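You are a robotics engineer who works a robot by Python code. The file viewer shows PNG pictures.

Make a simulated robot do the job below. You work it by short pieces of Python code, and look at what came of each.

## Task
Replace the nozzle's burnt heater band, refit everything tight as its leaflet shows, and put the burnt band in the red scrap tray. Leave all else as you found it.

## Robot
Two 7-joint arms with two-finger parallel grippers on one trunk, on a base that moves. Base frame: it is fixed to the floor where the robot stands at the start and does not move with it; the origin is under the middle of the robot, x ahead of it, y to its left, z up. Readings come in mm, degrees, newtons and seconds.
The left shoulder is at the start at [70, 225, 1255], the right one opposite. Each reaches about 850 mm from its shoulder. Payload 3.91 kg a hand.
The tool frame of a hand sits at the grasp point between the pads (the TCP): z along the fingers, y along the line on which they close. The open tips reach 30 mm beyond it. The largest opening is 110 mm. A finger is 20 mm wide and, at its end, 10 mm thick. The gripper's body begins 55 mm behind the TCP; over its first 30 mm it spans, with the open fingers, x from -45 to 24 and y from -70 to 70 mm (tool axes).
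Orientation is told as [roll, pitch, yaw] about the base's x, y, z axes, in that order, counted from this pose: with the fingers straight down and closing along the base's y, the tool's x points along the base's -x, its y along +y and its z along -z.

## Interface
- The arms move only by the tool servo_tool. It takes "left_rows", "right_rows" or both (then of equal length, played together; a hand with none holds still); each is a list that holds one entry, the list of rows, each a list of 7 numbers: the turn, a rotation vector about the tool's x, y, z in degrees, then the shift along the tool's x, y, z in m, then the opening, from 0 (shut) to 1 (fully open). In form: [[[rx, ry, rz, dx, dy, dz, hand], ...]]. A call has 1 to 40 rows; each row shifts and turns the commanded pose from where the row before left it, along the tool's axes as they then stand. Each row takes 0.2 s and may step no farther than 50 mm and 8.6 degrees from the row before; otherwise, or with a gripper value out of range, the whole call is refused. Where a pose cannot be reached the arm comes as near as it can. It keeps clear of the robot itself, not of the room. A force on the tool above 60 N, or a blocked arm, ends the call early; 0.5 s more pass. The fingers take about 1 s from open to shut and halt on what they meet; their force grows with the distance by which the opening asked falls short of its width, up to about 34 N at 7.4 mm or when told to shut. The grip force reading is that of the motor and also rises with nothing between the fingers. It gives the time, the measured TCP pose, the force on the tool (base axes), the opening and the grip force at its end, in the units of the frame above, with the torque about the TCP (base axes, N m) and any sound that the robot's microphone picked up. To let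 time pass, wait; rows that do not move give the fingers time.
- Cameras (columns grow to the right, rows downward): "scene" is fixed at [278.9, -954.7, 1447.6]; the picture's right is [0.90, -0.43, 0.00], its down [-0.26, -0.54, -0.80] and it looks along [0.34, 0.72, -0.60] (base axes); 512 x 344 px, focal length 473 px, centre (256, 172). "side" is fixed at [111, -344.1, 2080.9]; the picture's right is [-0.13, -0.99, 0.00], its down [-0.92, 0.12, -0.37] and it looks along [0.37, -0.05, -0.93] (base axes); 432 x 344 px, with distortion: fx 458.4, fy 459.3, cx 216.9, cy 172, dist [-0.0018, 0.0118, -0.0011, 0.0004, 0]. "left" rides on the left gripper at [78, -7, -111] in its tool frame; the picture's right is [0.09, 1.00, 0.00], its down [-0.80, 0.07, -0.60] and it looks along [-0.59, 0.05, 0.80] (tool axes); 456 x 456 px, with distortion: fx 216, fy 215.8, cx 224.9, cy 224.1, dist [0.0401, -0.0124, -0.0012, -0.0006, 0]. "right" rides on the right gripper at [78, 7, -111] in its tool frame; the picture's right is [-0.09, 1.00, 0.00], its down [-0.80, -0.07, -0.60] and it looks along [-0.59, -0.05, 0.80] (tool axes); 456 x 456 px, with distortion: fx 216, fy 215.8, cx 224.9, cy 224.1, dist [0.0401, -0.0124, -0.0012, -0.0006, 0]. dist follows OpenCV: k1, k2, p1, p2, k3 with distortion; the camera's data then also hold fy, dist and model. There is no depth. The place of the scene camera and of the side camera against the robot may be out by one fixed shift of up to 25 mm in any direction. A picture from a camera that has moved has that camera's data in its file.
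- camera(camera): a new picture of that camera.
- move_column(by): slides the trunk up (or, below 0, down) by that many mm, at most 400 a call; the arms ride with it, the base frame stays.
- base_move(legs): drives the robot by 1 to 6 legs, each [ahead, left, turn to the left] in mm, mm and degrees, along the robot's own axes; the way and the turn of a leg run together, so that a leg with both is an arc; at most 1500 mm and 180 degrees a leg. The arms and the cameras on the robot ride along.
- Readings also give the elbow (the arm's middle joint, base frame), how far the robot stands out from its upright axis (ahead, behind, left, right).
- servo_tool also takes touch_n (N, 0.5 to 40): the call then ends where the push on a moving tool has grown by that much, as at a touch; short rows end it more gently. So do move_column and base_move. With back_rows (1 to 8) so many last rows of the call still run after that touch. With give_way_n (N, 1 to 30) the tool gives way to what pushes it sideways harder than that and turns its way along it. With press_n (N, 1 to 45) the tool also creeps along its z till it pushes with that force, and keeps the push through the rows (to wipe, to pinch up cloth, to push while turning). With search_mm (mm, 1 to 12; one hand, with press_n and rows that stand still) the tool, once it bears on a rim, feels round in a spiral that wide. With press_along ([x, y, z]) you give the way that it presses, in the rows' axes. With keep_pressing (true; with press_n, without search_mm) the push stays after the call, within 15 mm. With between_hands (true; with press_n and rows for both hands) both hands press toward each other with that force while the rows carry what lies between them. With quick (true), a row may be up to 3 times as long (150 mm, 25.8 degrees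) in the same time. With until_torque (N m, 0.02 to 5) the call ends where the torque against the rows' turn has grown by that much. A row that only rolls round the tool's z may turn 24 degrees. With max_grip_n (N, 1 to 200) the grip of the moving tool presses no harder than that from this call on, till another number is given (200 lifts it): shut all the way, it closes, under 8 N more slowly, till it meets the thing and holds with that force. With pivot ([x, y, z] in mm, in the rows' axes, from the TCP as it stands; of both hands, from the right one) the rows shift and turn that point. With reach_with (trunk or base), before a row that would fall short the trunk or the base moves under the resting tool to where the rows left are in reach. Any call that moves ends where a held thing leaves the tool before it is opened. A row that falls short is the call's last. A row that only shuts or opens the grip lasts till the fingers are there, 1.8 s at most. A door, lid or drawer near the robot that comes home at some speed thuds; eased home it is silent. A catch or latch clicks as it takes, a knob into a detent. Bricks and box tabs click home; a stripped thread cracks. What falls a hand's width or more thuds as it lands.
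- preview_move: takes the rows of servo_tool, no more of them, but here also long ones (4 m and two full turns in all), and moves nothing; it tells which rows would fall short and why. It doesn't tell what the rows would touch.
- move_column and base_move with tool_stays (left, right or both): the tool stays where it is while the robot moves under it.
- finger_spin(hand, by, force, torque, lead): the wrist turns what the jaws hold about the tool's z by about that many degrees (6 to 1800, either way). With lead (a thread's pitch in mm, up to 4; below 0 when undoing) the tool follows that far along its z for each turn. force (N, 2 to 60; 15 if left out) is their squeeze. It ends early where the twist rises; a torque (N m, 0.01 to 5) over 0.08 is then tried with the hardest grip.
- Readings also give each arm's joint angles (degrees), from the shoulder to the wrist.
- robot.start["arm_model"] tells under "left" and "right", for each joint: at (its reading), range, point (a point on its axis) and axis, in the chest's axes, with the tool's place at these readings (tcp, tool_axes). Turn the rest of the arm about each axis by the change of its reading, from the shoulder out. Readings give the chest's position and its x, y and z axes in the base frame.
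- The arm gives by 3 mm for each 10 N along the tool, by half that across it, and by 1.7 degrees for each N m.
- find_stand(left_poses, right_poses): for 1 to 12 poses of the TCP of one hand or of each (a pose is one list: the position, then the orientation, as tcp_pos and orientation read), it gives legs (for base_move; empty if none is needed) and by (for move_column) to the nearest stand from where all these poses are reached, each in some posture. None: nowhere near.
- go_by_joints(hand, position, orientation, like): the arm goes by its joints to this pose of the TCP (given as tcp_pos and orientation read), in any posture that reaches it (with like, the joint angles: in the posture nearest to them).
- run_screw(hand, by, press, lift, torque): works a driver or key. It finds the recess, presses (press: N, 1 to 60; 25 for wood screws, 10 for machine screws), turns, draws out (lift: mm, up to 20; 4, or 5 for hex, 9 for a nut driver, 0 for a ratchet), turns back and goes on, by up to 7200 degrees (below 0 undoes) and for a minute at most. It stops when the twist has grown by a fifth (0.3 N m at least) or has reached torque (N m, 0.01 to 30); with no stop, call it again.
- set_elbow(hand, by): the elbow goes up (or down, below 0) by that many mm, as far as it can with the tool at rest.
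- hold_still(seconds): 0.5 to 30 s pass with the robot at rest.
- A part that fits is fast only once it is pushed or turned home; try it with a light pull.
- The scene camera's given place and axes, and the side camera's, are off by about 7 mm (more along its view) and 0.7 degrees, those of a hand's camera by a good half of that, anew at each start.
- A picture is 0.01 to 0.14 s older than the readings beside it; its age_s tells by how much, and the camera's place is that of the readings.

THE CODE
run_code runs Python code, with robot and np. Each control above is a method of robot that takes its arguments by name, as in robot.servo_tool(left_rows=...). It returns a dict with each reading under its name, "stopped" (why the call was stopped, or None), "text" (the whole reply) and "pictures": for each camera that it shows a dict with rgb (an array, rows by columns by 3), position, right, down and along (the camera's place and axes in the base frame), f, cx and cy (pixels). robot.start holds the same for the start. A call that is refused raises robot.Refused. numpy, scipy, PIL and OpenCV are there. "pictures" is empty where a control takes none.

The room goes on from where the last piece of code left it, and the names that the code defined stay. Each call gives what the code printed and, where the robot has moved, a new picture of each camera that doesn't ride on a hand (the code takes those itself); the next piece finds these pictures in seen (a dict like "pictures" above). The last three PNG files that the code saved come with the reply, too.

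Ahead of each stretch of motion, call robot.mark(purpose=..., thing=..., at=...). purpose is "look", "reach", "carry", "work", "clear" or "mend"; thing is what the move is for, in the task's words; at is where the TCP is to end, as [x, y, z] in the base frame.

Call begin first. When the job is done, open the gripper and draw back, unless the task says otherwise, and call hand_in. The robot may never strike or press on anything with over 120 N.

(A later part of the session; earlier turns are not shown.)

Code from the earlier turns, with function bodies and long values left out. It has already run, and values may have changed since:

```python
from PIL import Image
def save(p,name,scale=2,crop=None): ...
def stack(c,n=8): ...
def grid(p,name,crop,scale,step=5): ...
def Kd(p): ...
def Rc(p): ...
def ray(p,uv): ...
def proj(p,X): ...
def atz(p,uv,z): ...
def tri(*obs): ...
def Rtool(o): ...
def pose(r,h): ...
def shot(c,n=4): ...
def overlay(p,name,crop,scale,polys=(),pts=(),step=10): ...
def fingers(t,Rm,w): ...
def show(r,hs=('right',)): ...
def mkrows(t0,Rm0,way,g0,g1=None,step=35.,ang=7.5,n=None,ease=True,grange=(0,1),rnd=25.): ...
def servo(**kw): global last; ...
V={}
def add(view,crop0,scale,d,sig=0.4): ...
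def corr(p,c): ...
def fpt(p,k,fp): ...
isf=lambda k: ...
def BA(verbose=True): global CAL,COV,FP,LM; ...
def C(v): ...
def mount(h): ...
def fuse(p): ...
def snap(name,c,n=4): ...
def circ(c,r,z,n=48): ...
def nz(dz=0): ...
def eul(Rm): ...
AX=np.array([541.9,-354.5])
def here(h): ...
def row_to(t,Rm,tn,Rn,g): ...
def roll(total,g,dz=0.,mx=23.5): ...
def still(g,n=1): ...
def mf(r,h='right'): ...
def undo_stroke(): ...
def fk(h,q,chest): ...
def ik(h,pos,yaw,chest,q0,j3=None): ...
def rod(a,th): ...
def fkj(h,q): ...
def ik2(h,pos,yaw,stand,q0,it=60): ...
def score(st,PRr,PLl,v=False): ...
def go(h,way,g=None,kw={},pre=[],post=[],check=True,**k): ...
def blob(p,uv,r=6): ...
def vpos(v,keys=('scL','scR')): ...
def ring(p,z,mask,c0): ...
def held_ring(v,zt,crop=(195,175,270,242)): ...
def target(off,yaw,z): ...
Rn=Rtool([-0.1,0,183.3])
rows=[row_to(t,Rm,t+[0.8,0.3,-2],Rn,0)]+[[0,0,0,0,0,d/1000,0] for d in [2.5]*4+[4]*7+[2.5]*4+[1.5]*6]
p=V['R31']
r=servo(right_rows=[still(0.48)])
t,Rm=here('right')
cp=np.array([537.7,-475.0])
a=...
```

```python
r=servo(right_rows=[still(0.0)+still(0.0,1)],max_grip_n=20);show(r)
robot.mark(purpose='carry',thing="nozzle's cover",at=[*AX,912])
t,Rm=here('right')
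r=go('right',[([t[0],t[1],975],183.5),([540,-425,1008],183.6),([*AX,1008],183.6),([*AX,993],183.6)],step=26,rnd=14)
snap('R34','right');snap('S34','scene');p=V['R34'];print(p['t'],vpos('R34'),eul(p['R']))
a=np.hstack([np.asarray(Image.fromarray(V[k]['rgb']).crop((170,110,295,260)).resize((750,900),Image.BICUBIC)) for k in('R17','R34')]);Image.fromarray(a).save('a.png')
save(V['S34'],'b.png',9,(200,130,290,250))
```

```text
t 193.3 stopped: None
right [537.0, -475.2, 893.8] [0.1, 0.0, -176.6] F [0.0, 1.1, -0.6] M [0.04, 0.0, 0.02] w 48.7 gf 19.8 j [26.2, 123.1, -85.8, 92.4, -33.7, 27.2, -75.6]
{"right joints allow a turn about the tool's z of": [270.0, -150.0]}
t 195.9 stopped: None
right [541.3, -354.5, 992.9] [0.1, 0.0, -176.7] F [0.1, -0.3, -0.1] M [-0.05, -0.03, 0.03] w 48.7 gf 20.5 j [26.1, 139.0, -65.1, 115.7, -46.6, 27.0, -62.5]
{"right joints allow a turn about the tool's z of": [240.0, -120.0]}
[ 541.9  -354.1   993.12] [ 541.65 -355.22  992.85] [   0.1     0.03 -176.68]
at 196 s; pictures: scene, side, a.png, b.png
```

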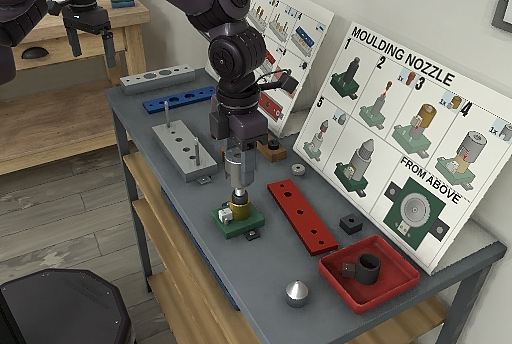

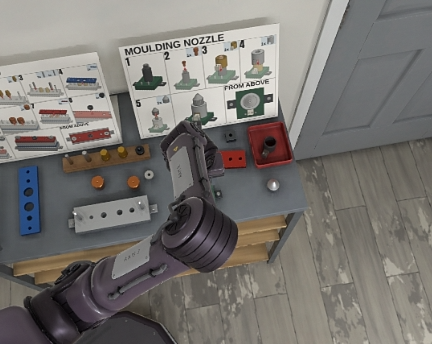

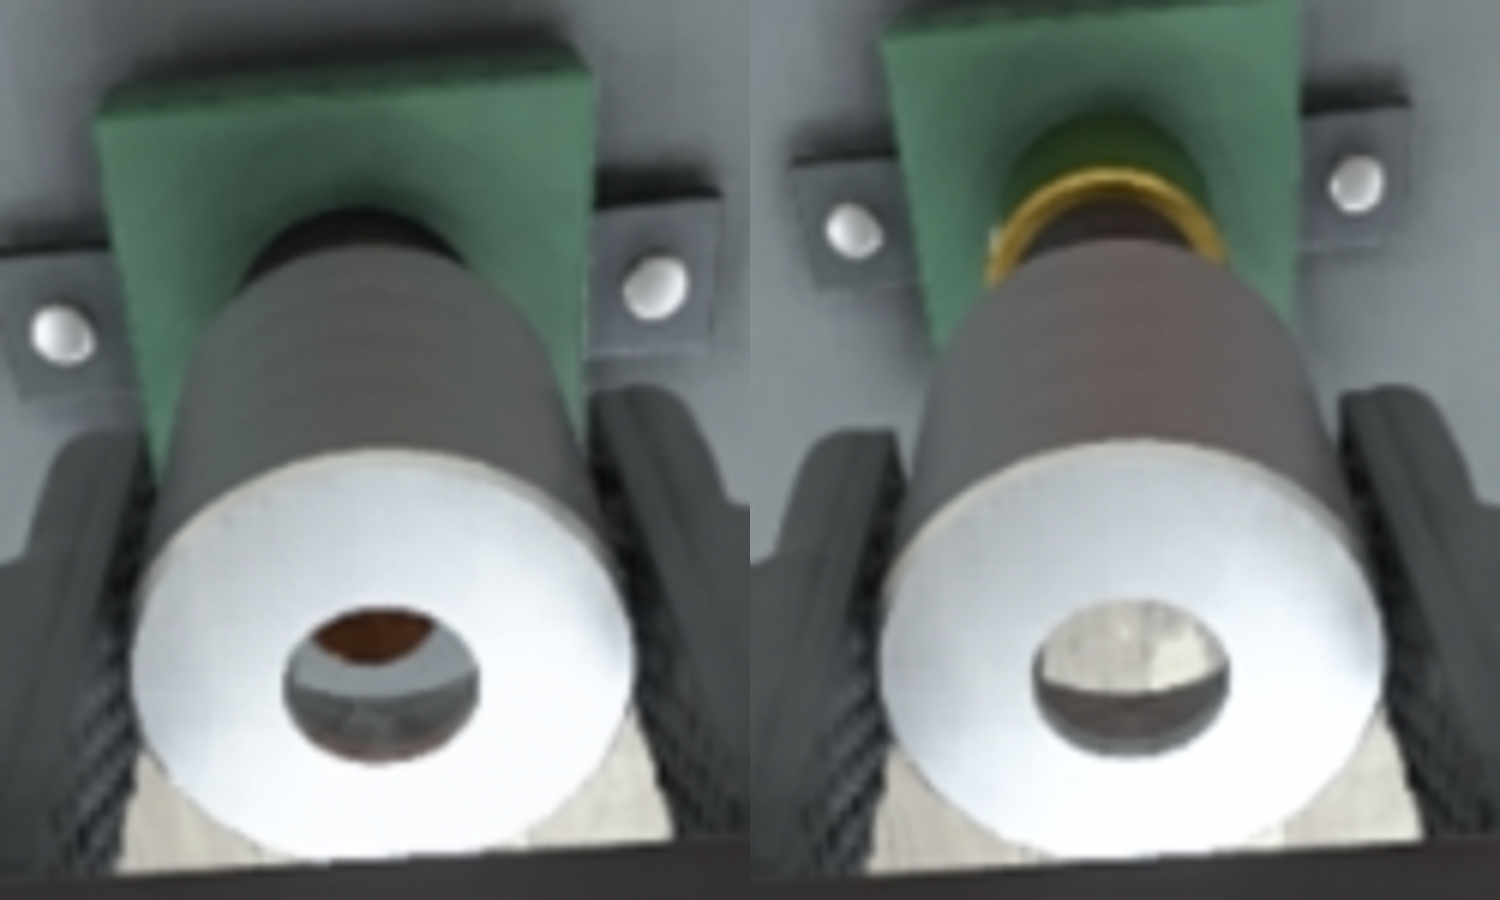

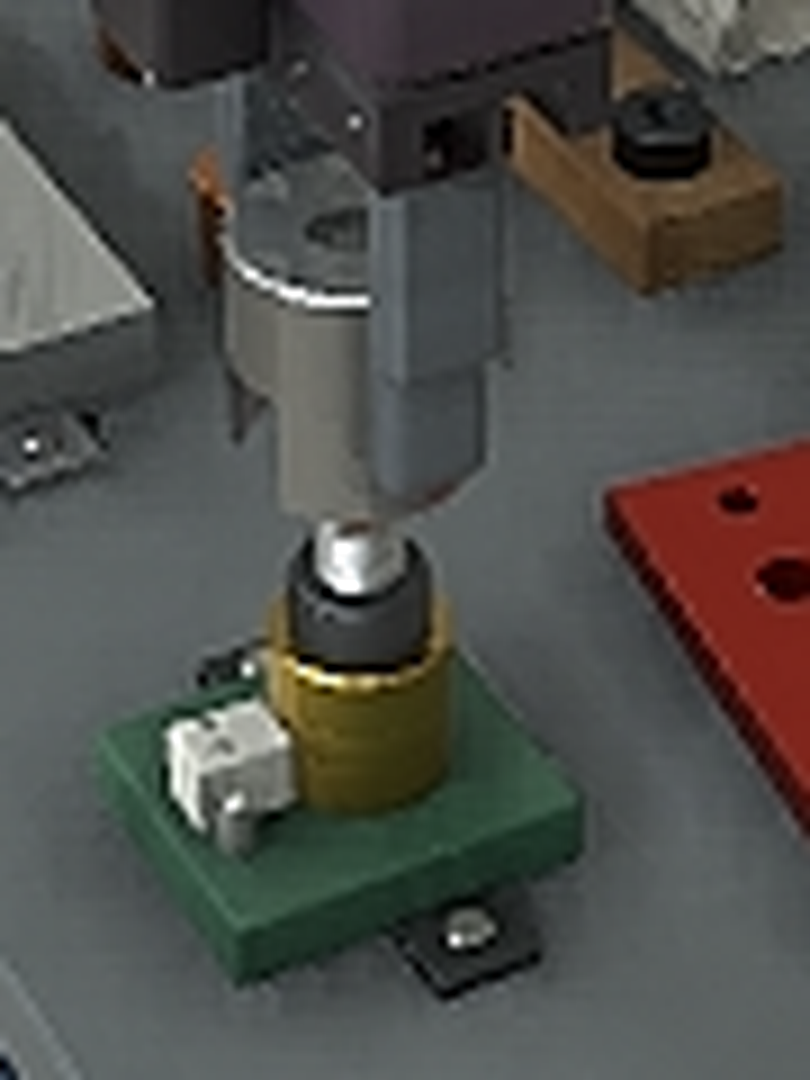

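```python
t,Rm=V['R34']['t'],V['R34']['R'];Rn=Rtool([0.1,0,183.7])
rows=[row_to(t,Rm,t+[0.8,0.4,-6],Rn,0)]+[[0,0,0,0,0,d/1000,0] for d in [10,11,9,5]]
r=servo(right_rows=[rows]);show(r)
snap('R35','right');snap('S35','scene');p=V['R35'];print(p['t'],vpos('R35'),eul(p['R']))
a=np.hstack([np.asarray(Image.fromarray(V[k]['rgb']).crop((170,110,295,260)).resize((750,900),Image.BICUBIC)) for k in('R17','R35')]);Image.fromarray(a).save('a.png')
a=np.hstack([np.asarray(Image.fromarray(V[k]['rgb']).crop((205,160,270,245)).resize((650,850),Image.BICUBIC)) for k in('S17','S35')]);Image.fromarray(a).save('b.png')
```

```text
t 197.1 stopped: None
right [542.5, -354.8, 952.1] [0.1, 0.0, -176.3] F [0.3, -0.2, -1.1] M [0.0, -0.05, 0.02] w 48.7 gf 20.2 j [25.2, 133.5, -68.6, 114.4, -43.4, 22.1, -62.4]
{"right joints allow a turn about the tool's z of": [240.0, -130.0]}
[ 542.78 -354.35  952.17] [ 542.67 -354.64  951.85] [   0.09   -0.04 -176.22]
at 197 s; pictures: scene, side, a.png, b.png
```

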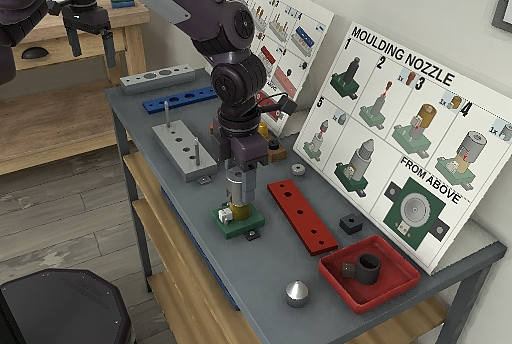

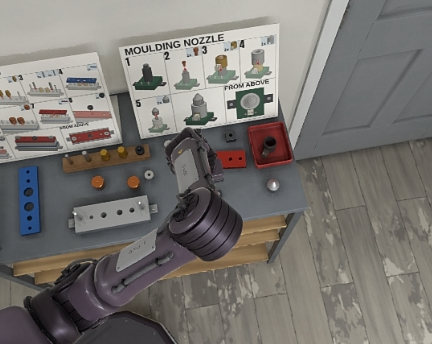

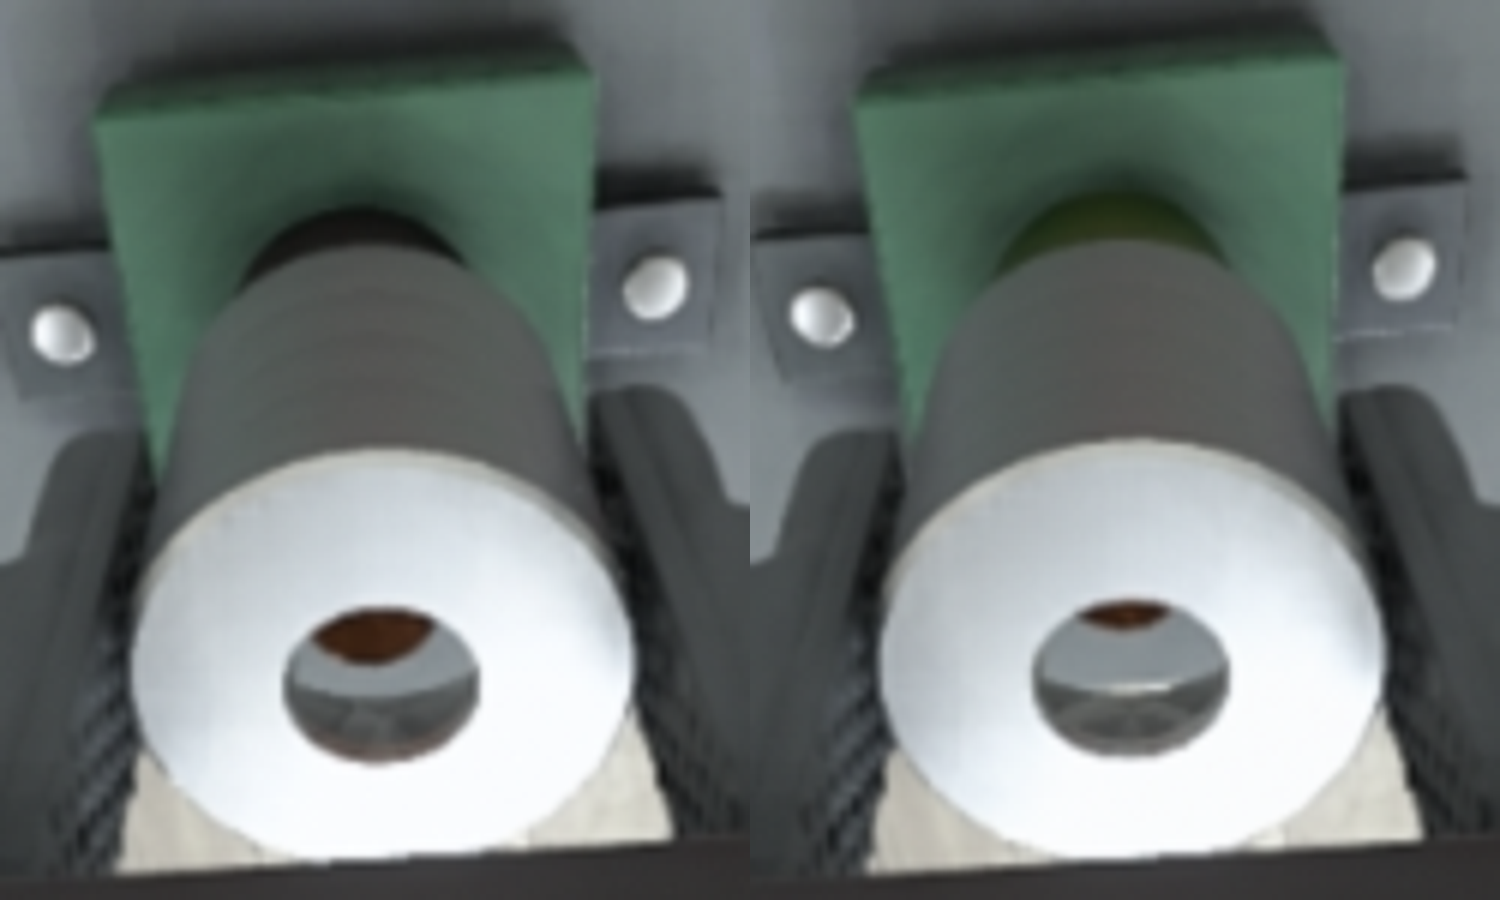

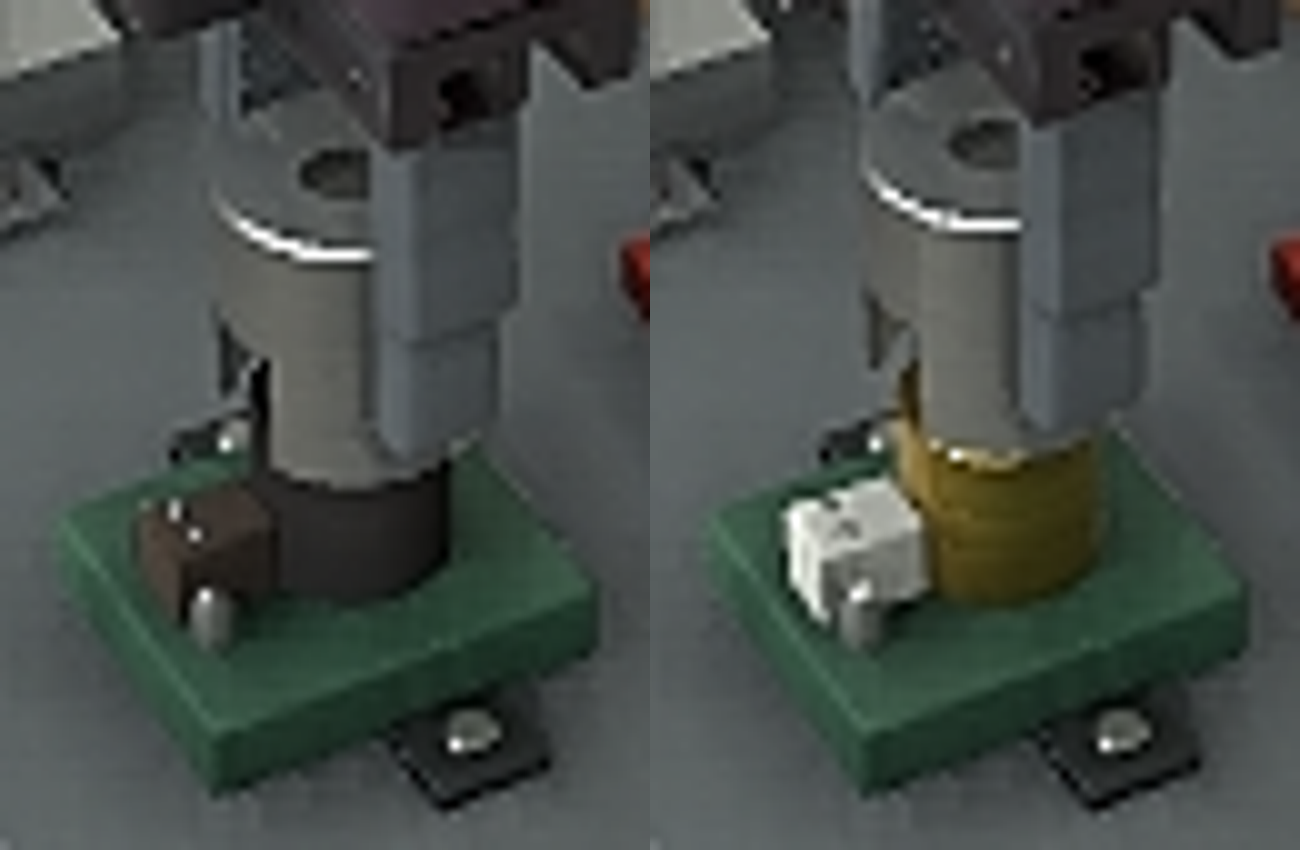

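```python
rows=[[0,0,0,0,0,d/1000,0] for d in [3]*11+[2]*2+[1.5]*5]
r=servo(right_rows=[rows],touch_n=6);show(r)
snap('R36','right');snap('S36','scene');p=V['R36'];print(p['t'],eul(p['R']))
a=np.hstack([np.asarray(Image.fromarray(V[k]['rgb']).crop((170,110,295,260)).resize((750,900),Image.BICUBIC)) for k in('R16','R36')]);Image.fromarray(a).save('a.png')
a=np.hstack([np.asarray(Image.fromarray(V[k]['rgb']).crop((205,160,270,245)).resize((650,850),Image.BICUBIC)) for k in('S14','S36')]);Image.fromarray(a).save('b.png')
```

```text
t 201.3 stopped: stopped in row 18 (right hand): the force on the tool changed by as much as was asked; the commanded pose now lies on the row's line, as far along as the tool got
right [542.5, -352.4, 912.6] [0.1, 0.0, -176.2] F [0.6, 0.2, -0.4] M [-0.02, 0.02, -0.02] w 48.7 gf 20.4 j [24.2, 127.9, -71.8, 112.4, -40.1, 17.6, -62.0]
{"right joints allow a turn about the tool's z of": [250.0, -140.0], 'stopped in row 18 (right hand)': "the force on the tool changed by as much as was asked; the commanded pose now lies on the row's line, as far along as the tool got"}
[ 543.13 -353.5   912.47] [   0.12   -0.04 -176.18]
at 201 s; pictures: scene, side, a.png, b.png
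```

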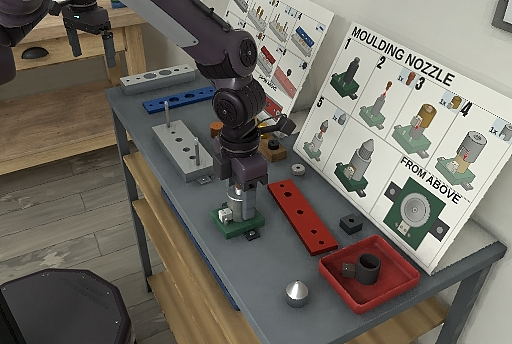

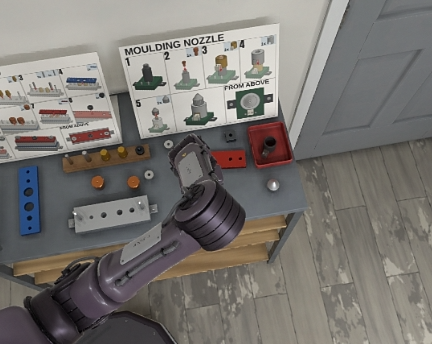

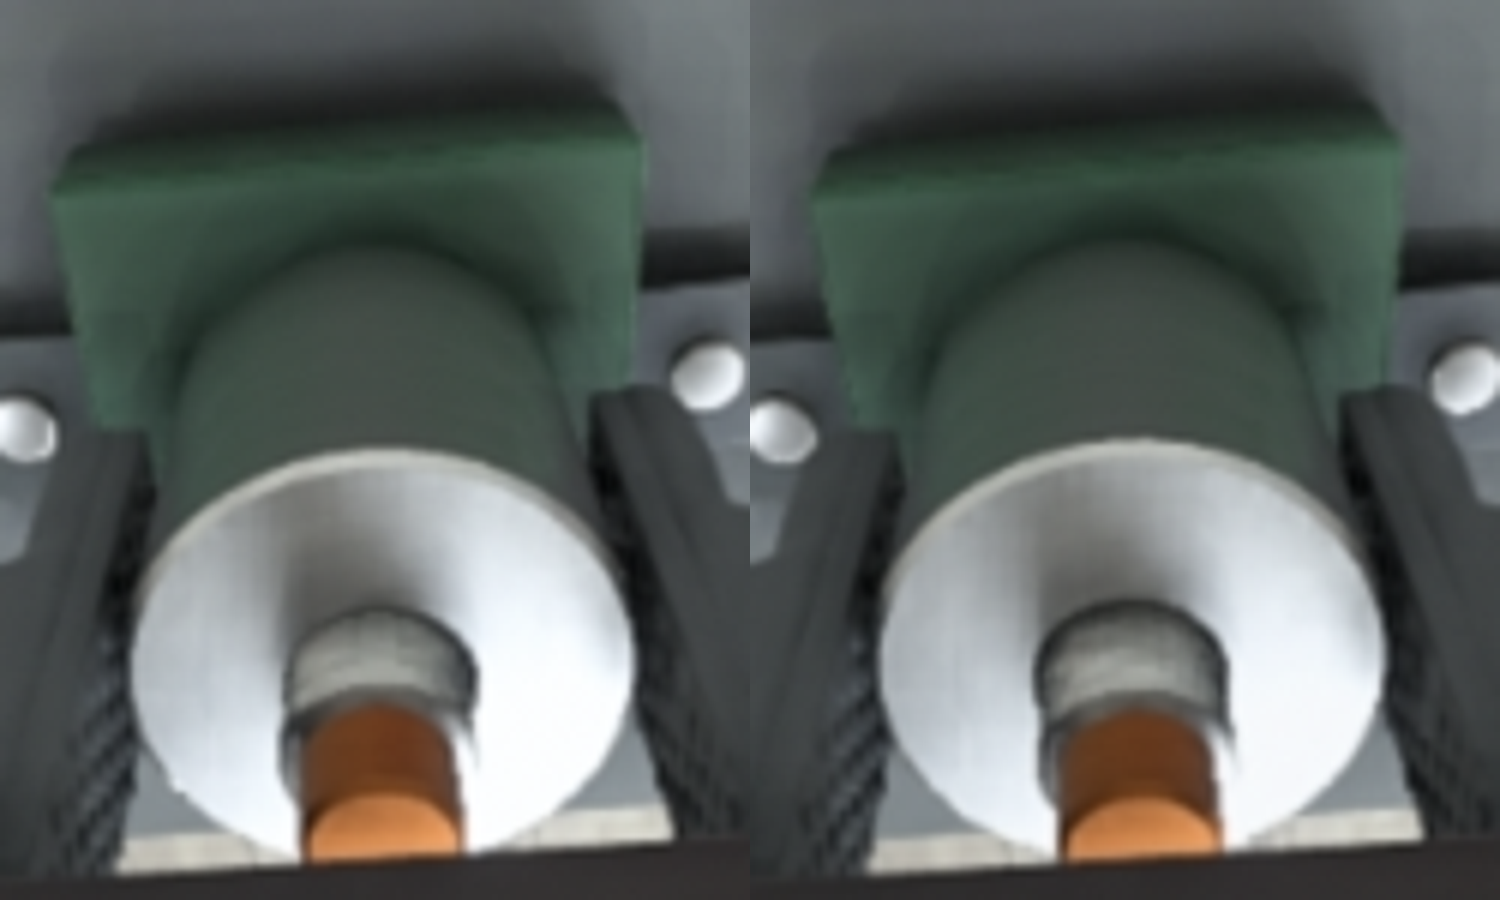

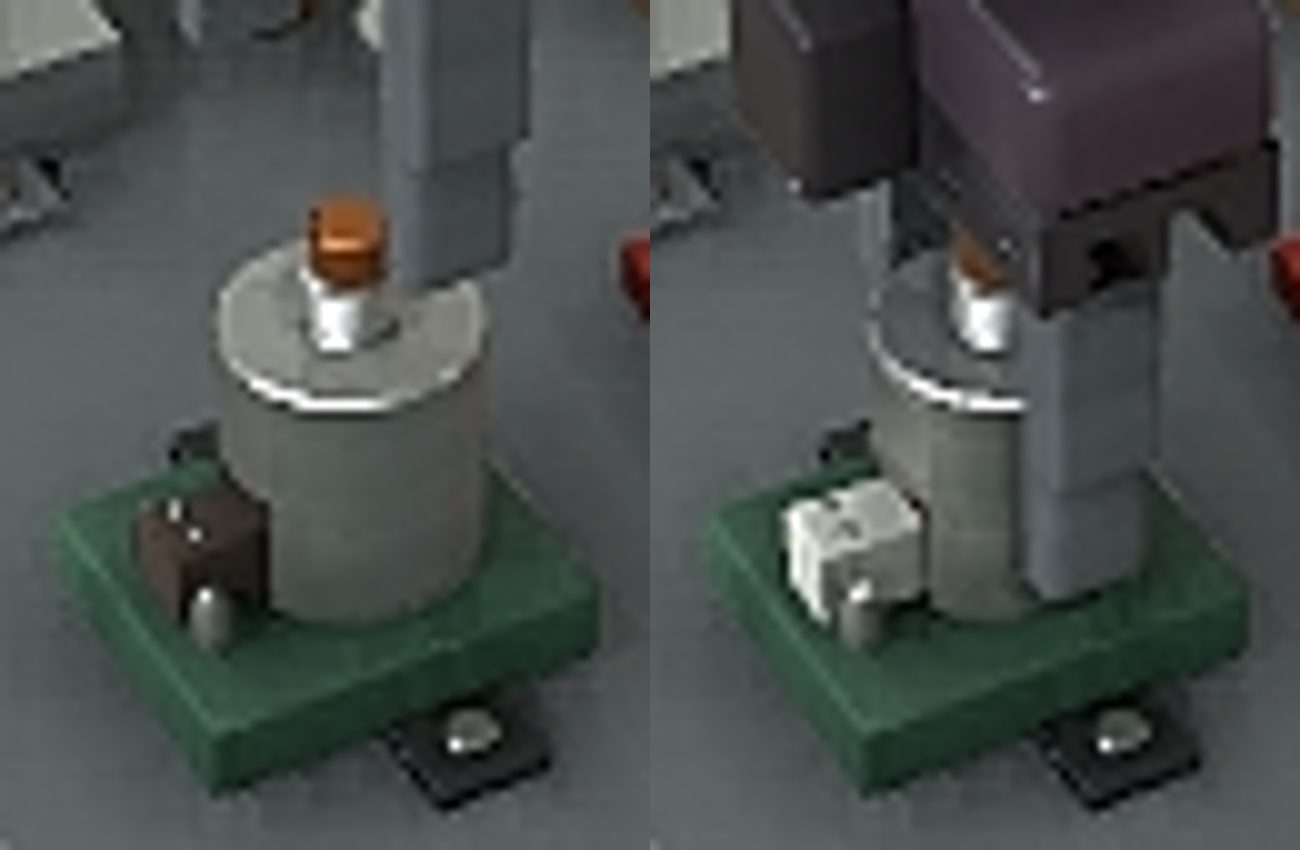

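```python
robot.mark(purpose='clear',thing="nozzle's cover",at=[*AX,985])
r=servo(right_rows=[still(0.57)]);show(r)
tp=np.array([546.8,-556.7])
robot.mark(purpose='reach',thing="nozzle's tip",at=[*tp,885.5])
t,Rm=here('right')
r=go('right',[([t[0],t[1],990],183.8),([544,-440,990],225),([*tp,950],270.8),([*tp,885.5],270.8)],g=0.45,step=34,rnd=18,grange=(0.3,0.8))
snap('R37','right');snap('S37','scene');print(V['R37']['t'],V['R13']['t'])
a=np.hstack([np.asarray(Image.fromarray(V[k]['rgb']).crop((170,120,295,265)).resize((750,870),Image.BICUBIC)) for k in('R13','R37')]);Image.fromarray(a).save('a.png')
save(V['S37'],'b.png',6,(190,150,340,320))
```

```text
t 202.3 stopped: None
right [542.0, -352.3, 912.6] [0.1, -0.1, -176.3] F [-0.1, -0.3, 0.3] M [-0.03, -0.01, -0.01] w 62.5 gf 0.0 j [24.1, 127.9, -71.8, 112.4, -40.1, 17.6, -62.0]
{"right joints allow a turn about the tool's z of": [250.0, -140.0]}
t 206.6 stopped: None
right [547.2, -556.7, 885.8] [0.4, 0.0, -88.9] F [0.3, 0.0, 0.7] M [-0.02, -0.01, 0.01] w 49.4 gf 0.1 j [7.2, 115.3, -88.5, 73.9, -10.6, 40.8, -155.3]
{"right joints allow a turn about the tool's z of": [360.0, -70.0]}
[ 547.69 -556.86  885.7 ] [ 546.56 -557.    884.28]
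at 207 s; pictures: scene, side, a.png, b.png
```

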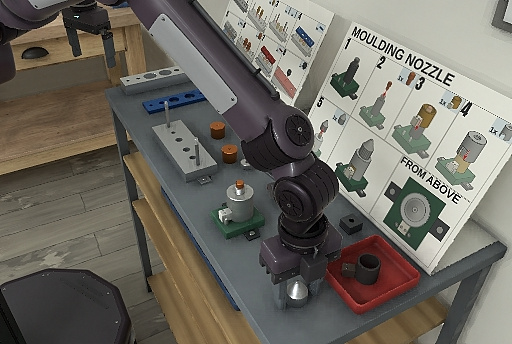

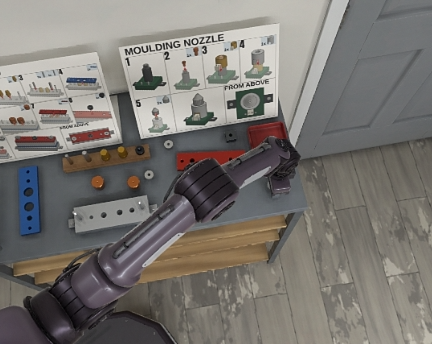

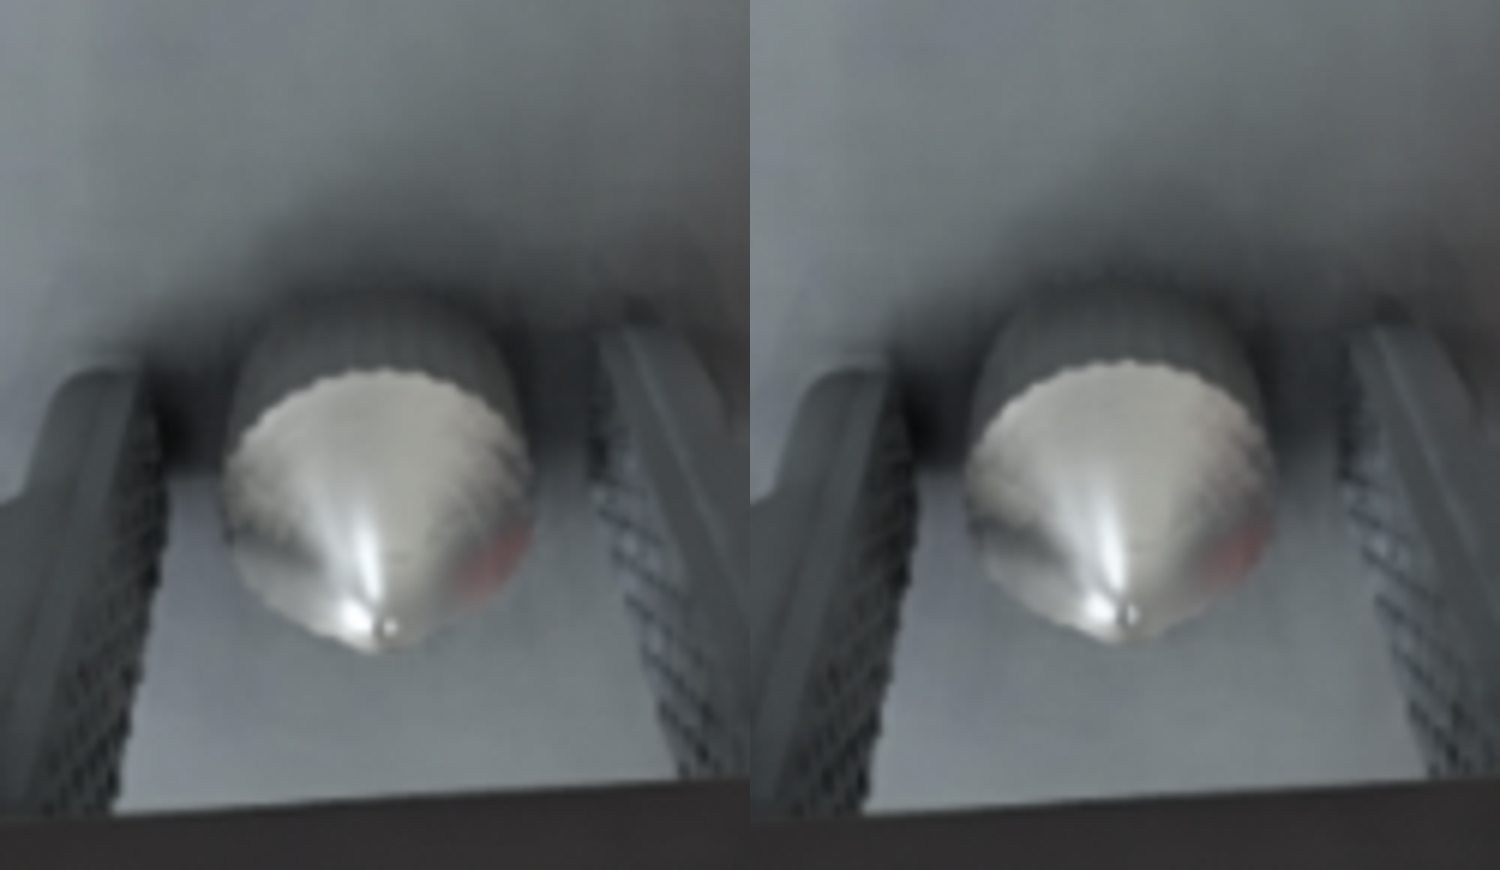

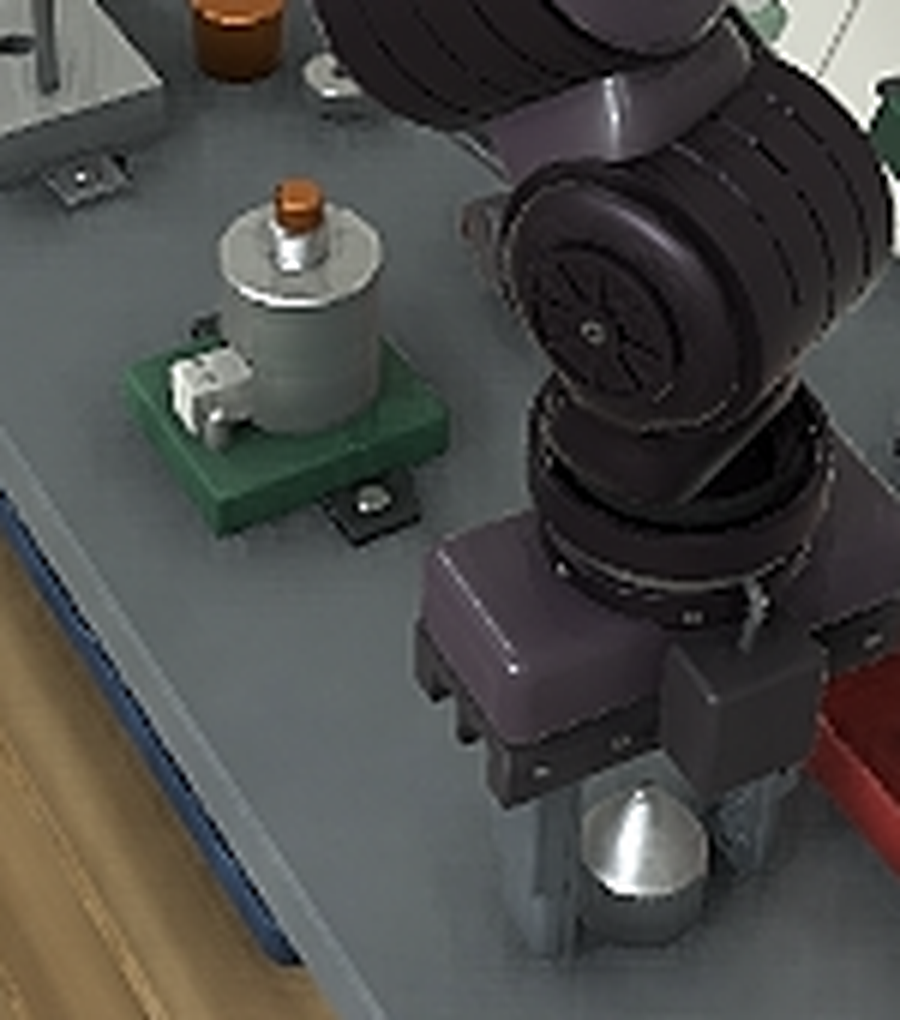

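```python
r=servo(right_rows=[still(0.0)+still(0.0,1)],max_grip_n=22);show(r)
robot.mark(purpose='carry',thing="nozzle's tip",at=[*AX,961])
t,Rm=here('right')
r=go('right',[([t[0],t[1],950],270.8),([543,-440,1000],270.8),([*AX,1000],270.8),([*AX,985],270.8)],step=32,rnd=14)
snap('R38','right');snap('S38','scene');p=V['R38'];print(p['t'],vpos('R38',('scL',)),eul(p['R']))
for v in('R7','R8_0','R8_1','R9'):print(v,V[v]['t'],vpos(v,('scL',)),eul(V[v]['R']))
a=np.hstack([np.asarray(Image.fromarray(V[k]['rgb']).crop((170,85,295,235)).resize((750,900),Image.BICUBIC)) for k in('R9','R38')]);Image.fromarray(a).save('a.png')
a=np.hstack([np.asarray(Image.fromarray(V[k]['rgb']).crop((205,140,270,225)).resize((650,850),Image.BICUBIC)) for k in('S9','S38')]);Image.fromarray(a).save('b.png')
```

```text
t 208.2 stopped: None
right [546.8, -557.0, 885.6] [0.1, 0.2, -89.0] F [-0.9, -0.3, -0.2] M [-0.01, 0.0, -0.03] w 33.6 gf 19.4 j [6.9, 115.2, -88.3, 73.6, -10.8, 41.1, -155.3]
{"right joints allow a turn about the tool's z of": [360.0, -70.0]}
t 211.1 stopped: None
right [541.1, -355.3, 983.9] [0.0, 0.2, -89.5] F [-0.7, -0.7, -1.1] M [0.0, -0.01, -0.01] w 33.6 gf 19.6 j [11.9, 143.3, -66.0, 116.6, -29.2, 29.9, -142.9]
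{"right joints allow a turn about the tool's z of": [330.0, -30.0]}
[ 541.89 -354.75  984.46] [ 542.27 -355.76  984.47] [  0.03   0.13 -89.52]
R7 [ 541.96 -352.76  958.32] [ 542.15 -353.27  958.33] [ -0.01   0.11 -88.69]
R8_0 [ 542.45 -352.94  960.57] [ 542.1  -353.79  960.58] [ -0.02  -0.09 -89.22]
R8_1 [ 541.96 -354.19  961.57] [ 541.67 -354.15  961.57] [  0.11  -0.04 -89.16]
R9 [ 541.81 -354.32  998.79] [ 541.95 -354.9   998.79] [  0.03   0.02 -89.33]
at 211 s; pictures: scene, side, a.png, b.png
```

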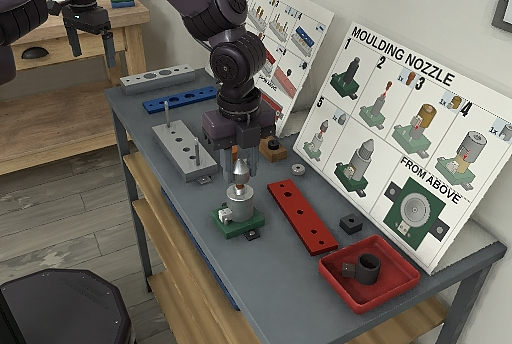

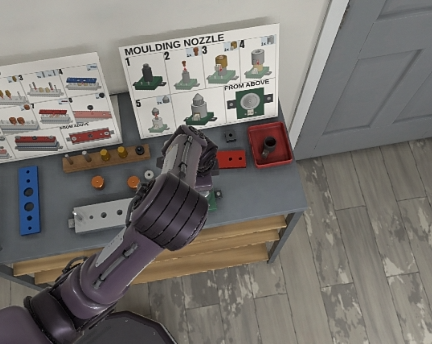

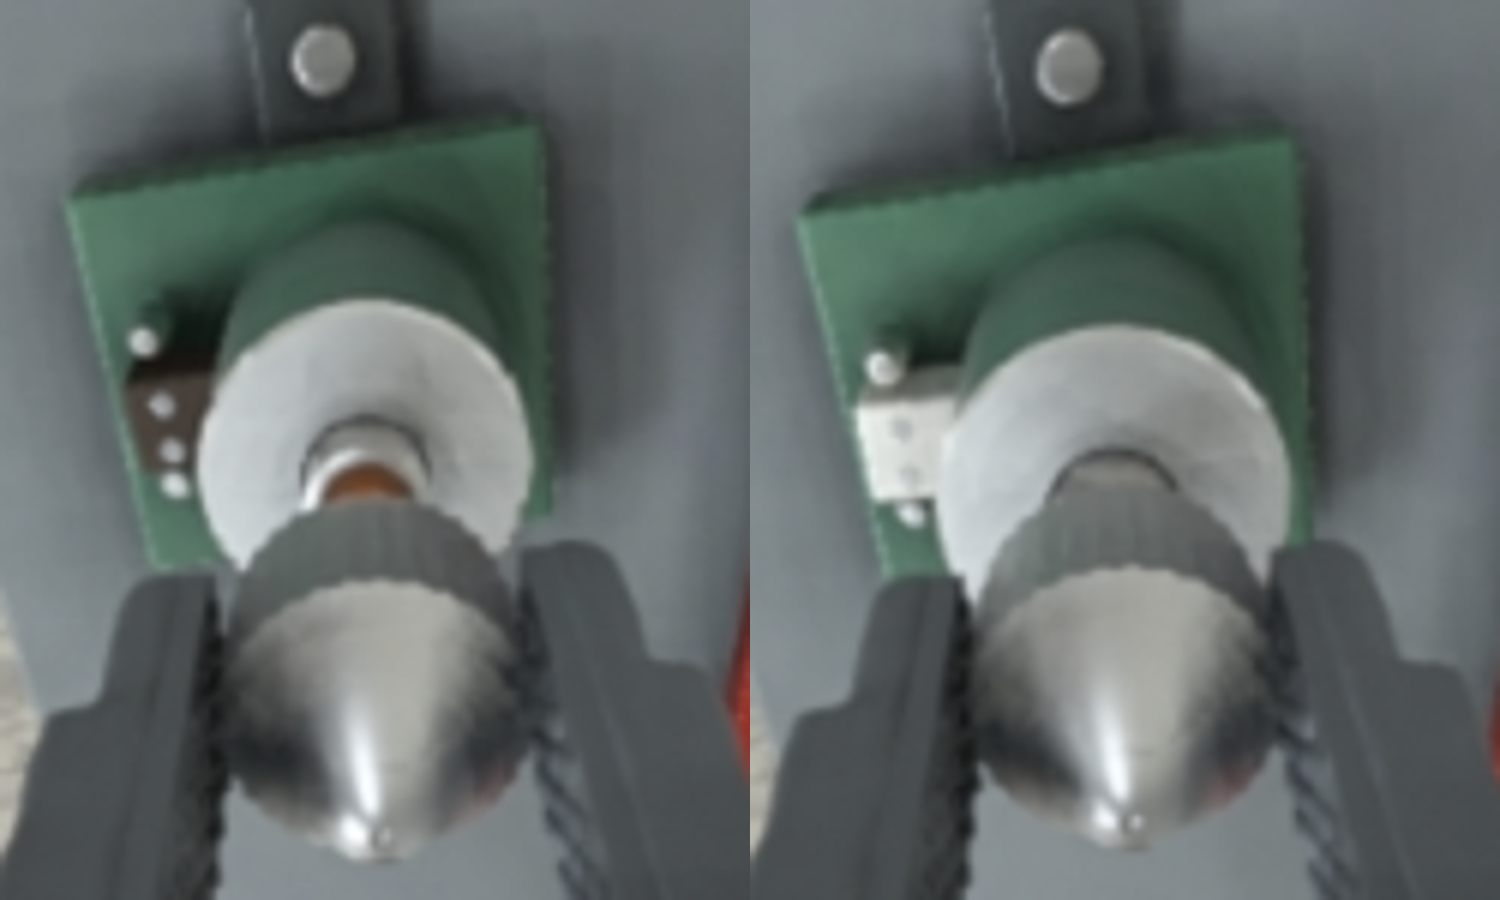

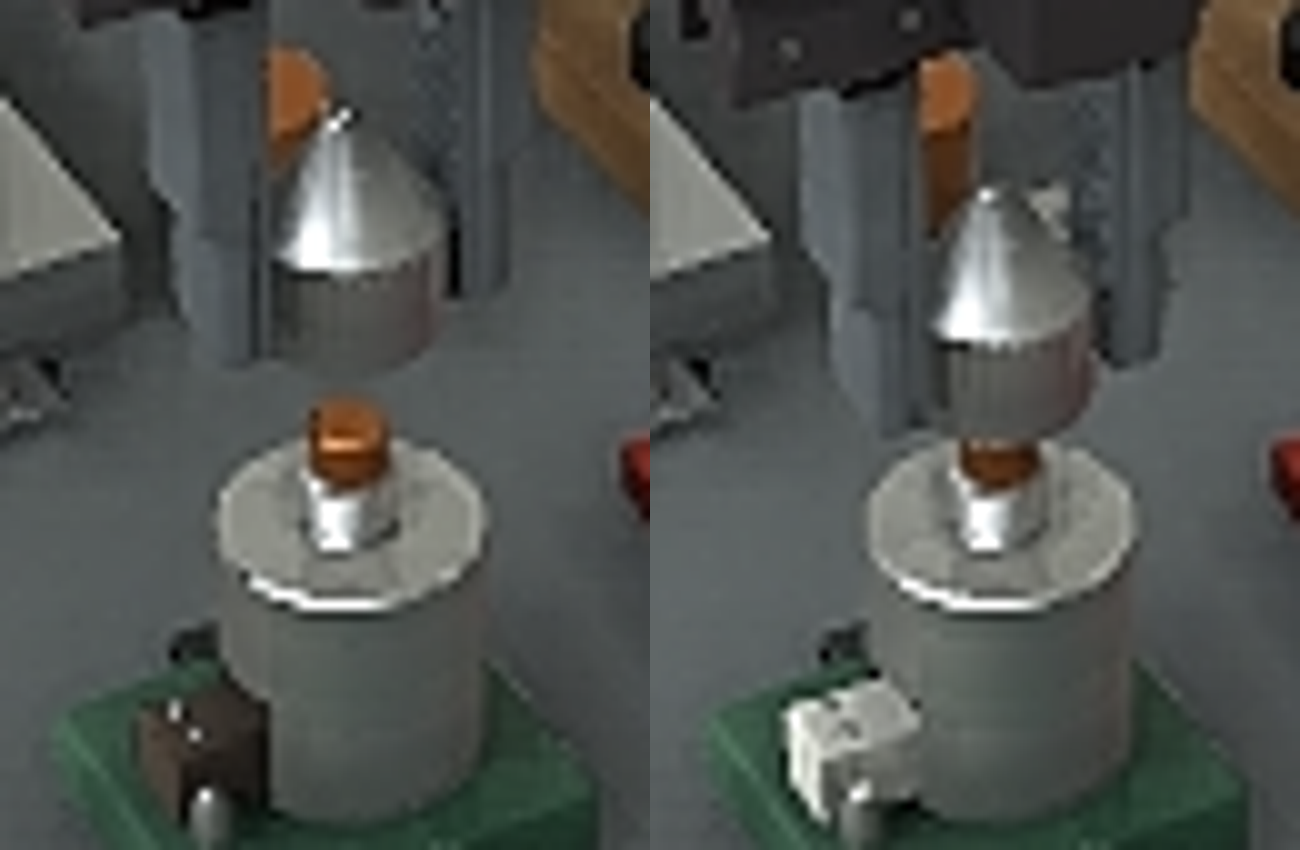

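```python
t,Rm=V['R38']['t'],V['R38']['R'];Rn=Rtool([0,0,270.6])
rows=[row_to(t,Rm,t+[0,0.7,-3],Rn,0)]+[[0,0,0,0,0,d/1000,0] for d in [3]*4+[1.5]*10]
r=servo(right_rows=[rows],touch_n=4);show(r)
snap('R39','right');snap('S39','scene');p=V['R39'];print(p['t'],vpos('R39',('scL',)),eul(p['R']))
a=np.hstack([np.asarray(Image.fromarray(V[k]['rgb']).crop((170,85,295,235)).resize((750,900),Image.BICUBIC)) for k in('R8_1','R39')]);Image.fromarray(a).save('a.png')
a=np.hstack([np.asarray(Image.fromarray(V[k]['rgb']).crop((205,150,270,235)).resize((650,850),Image.BICUBIC)) for k in('S8','S39')]);Image.fromarray(a).save('b.png')
```

```text
t 213.9 stopped: stopped in row 12 (right hand): the force on the tool changed by as much as was asked; the commanded pose now lies on the row's line, as far along as the tool got
right [541.5, -353.9, 961.7] [0.0, 0.2, -89.5] F [-2.5, 1.3, 0.6] M [0.02, 0.02, 0.0] w 33.6 gf 19.7 j [10.9, 139.7, -66.8, 115.8, -28.2, 26.9, -142.6]
{"right joints allow a turn about the tool's z of": [330.0, -40.0], 'stopped in row 12 (right hand)': "the force on the tool changed by as much as was asked; the commanded pose now lies on the row's line, as far along as the tool got"}
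[ 542.12 -354.6   961.42] [ 542.19 -355.18  961.43] [ -0.01   0.19 -89.49]
at 214 s; pictures: scene, side, a.png, b.png
```

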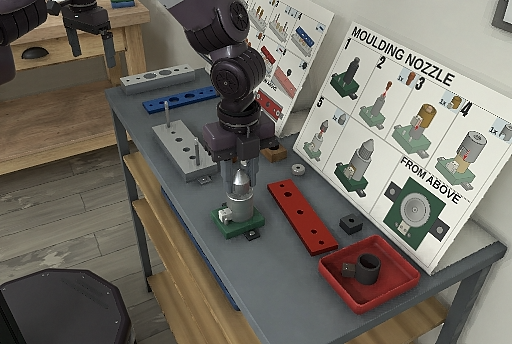

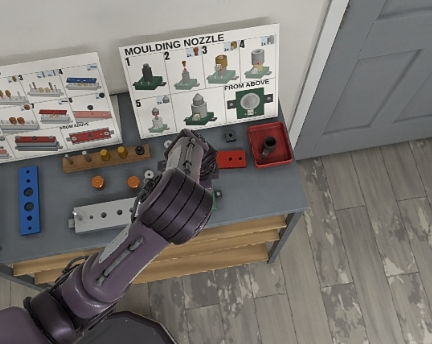

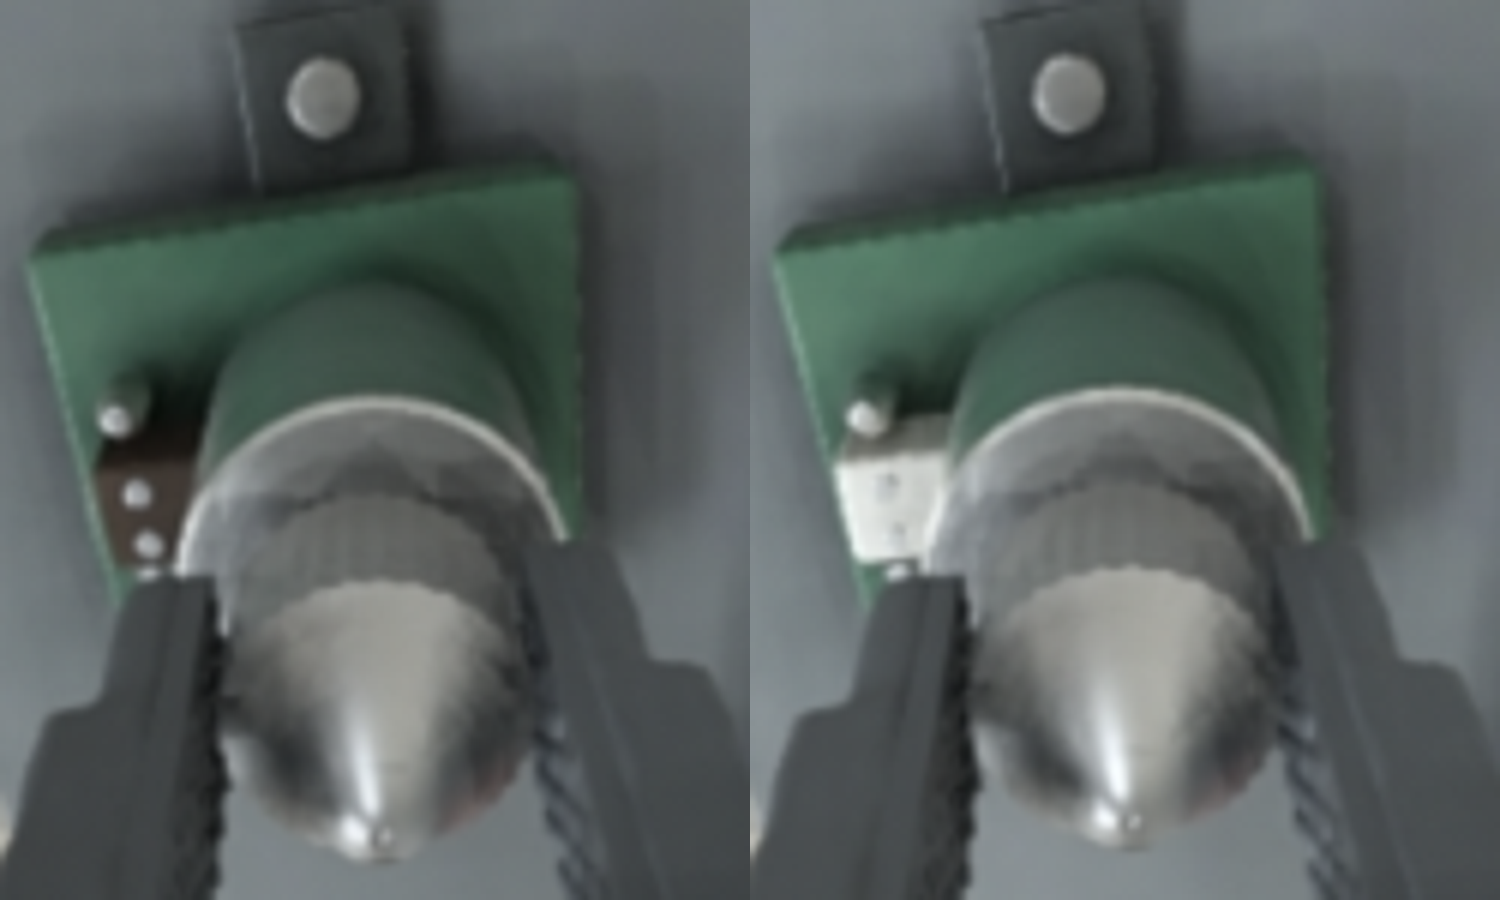

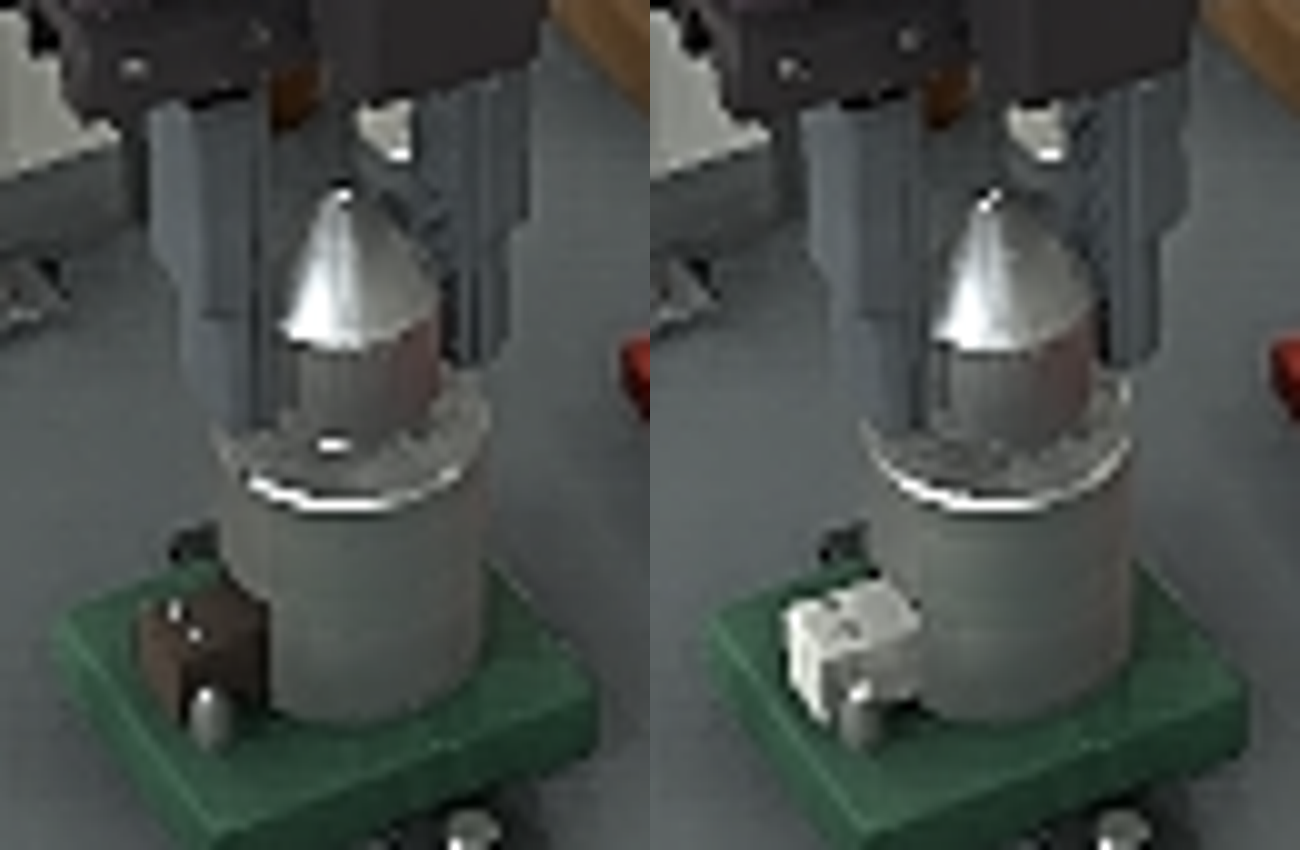

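```python
robot.mark(purpose='work',thing="nozzle's tip",at=[*AX,955])
t,Rm=V['R39']['t'],V['R39']['R']
d=Rm.T@np.array([-0.25,0.15,-2.2])/1000
r=servo(right_rows=[[[0,0,0,*map(float,d),0]]+roll(280,0,mx=20)+still(0,2)],until_torque=0.3);show(r);print(mf(r))
snap('R40','right');print(V['R40']['t'],vpos('R40'))
if not r['stopped']:
    r=servo(right_rows=[[[0,0,0,0,0,-0.0025,0]]+still(0,3)]);show(r);print(mf(r))
snap('S40','scene')
save(V['R40'],'a.png',6,(170,95,295,245));save(V['S40'],'b.png',10,(205,150,270,235))
```

```text
t 217.5 stopped: None
right [540.9, -353.2, 961.4] [0.1, 0.1, -9.4] F [-1.2, 0.0, -0.9] M [-0.01, -0.07, -0.02] w 33.6 gf 19.6 j [54.7, 127.0, -75.0, 111.5, -69.0, 13.7, 121.4]
{"right joints allow a turn about the tool's z of": [50.0, -320.0]}
[-0.36, 1.57, -0.23]
[ 542.28 -354.    961.46] [ 542.13 -354.93  960.97]
t 218.4 stopped: None
right [540.9, -353.2, 961.4] [0.0, 0.1, -9.2] F [-1.4, 2.8, -6.0] M [-0.05, -0.07, 0.0] w 33.6 gf 19.5 j [54.6, 127.2, -75.0, 111.6, -69.0, 13.8, 121.3]
{"right joints allow a turn about the tool's z of": [50.0, -320.0]}
[-0.7, 2.53, -5.67]
at 218 s; pictures: scene, side, a.png, b.png
```

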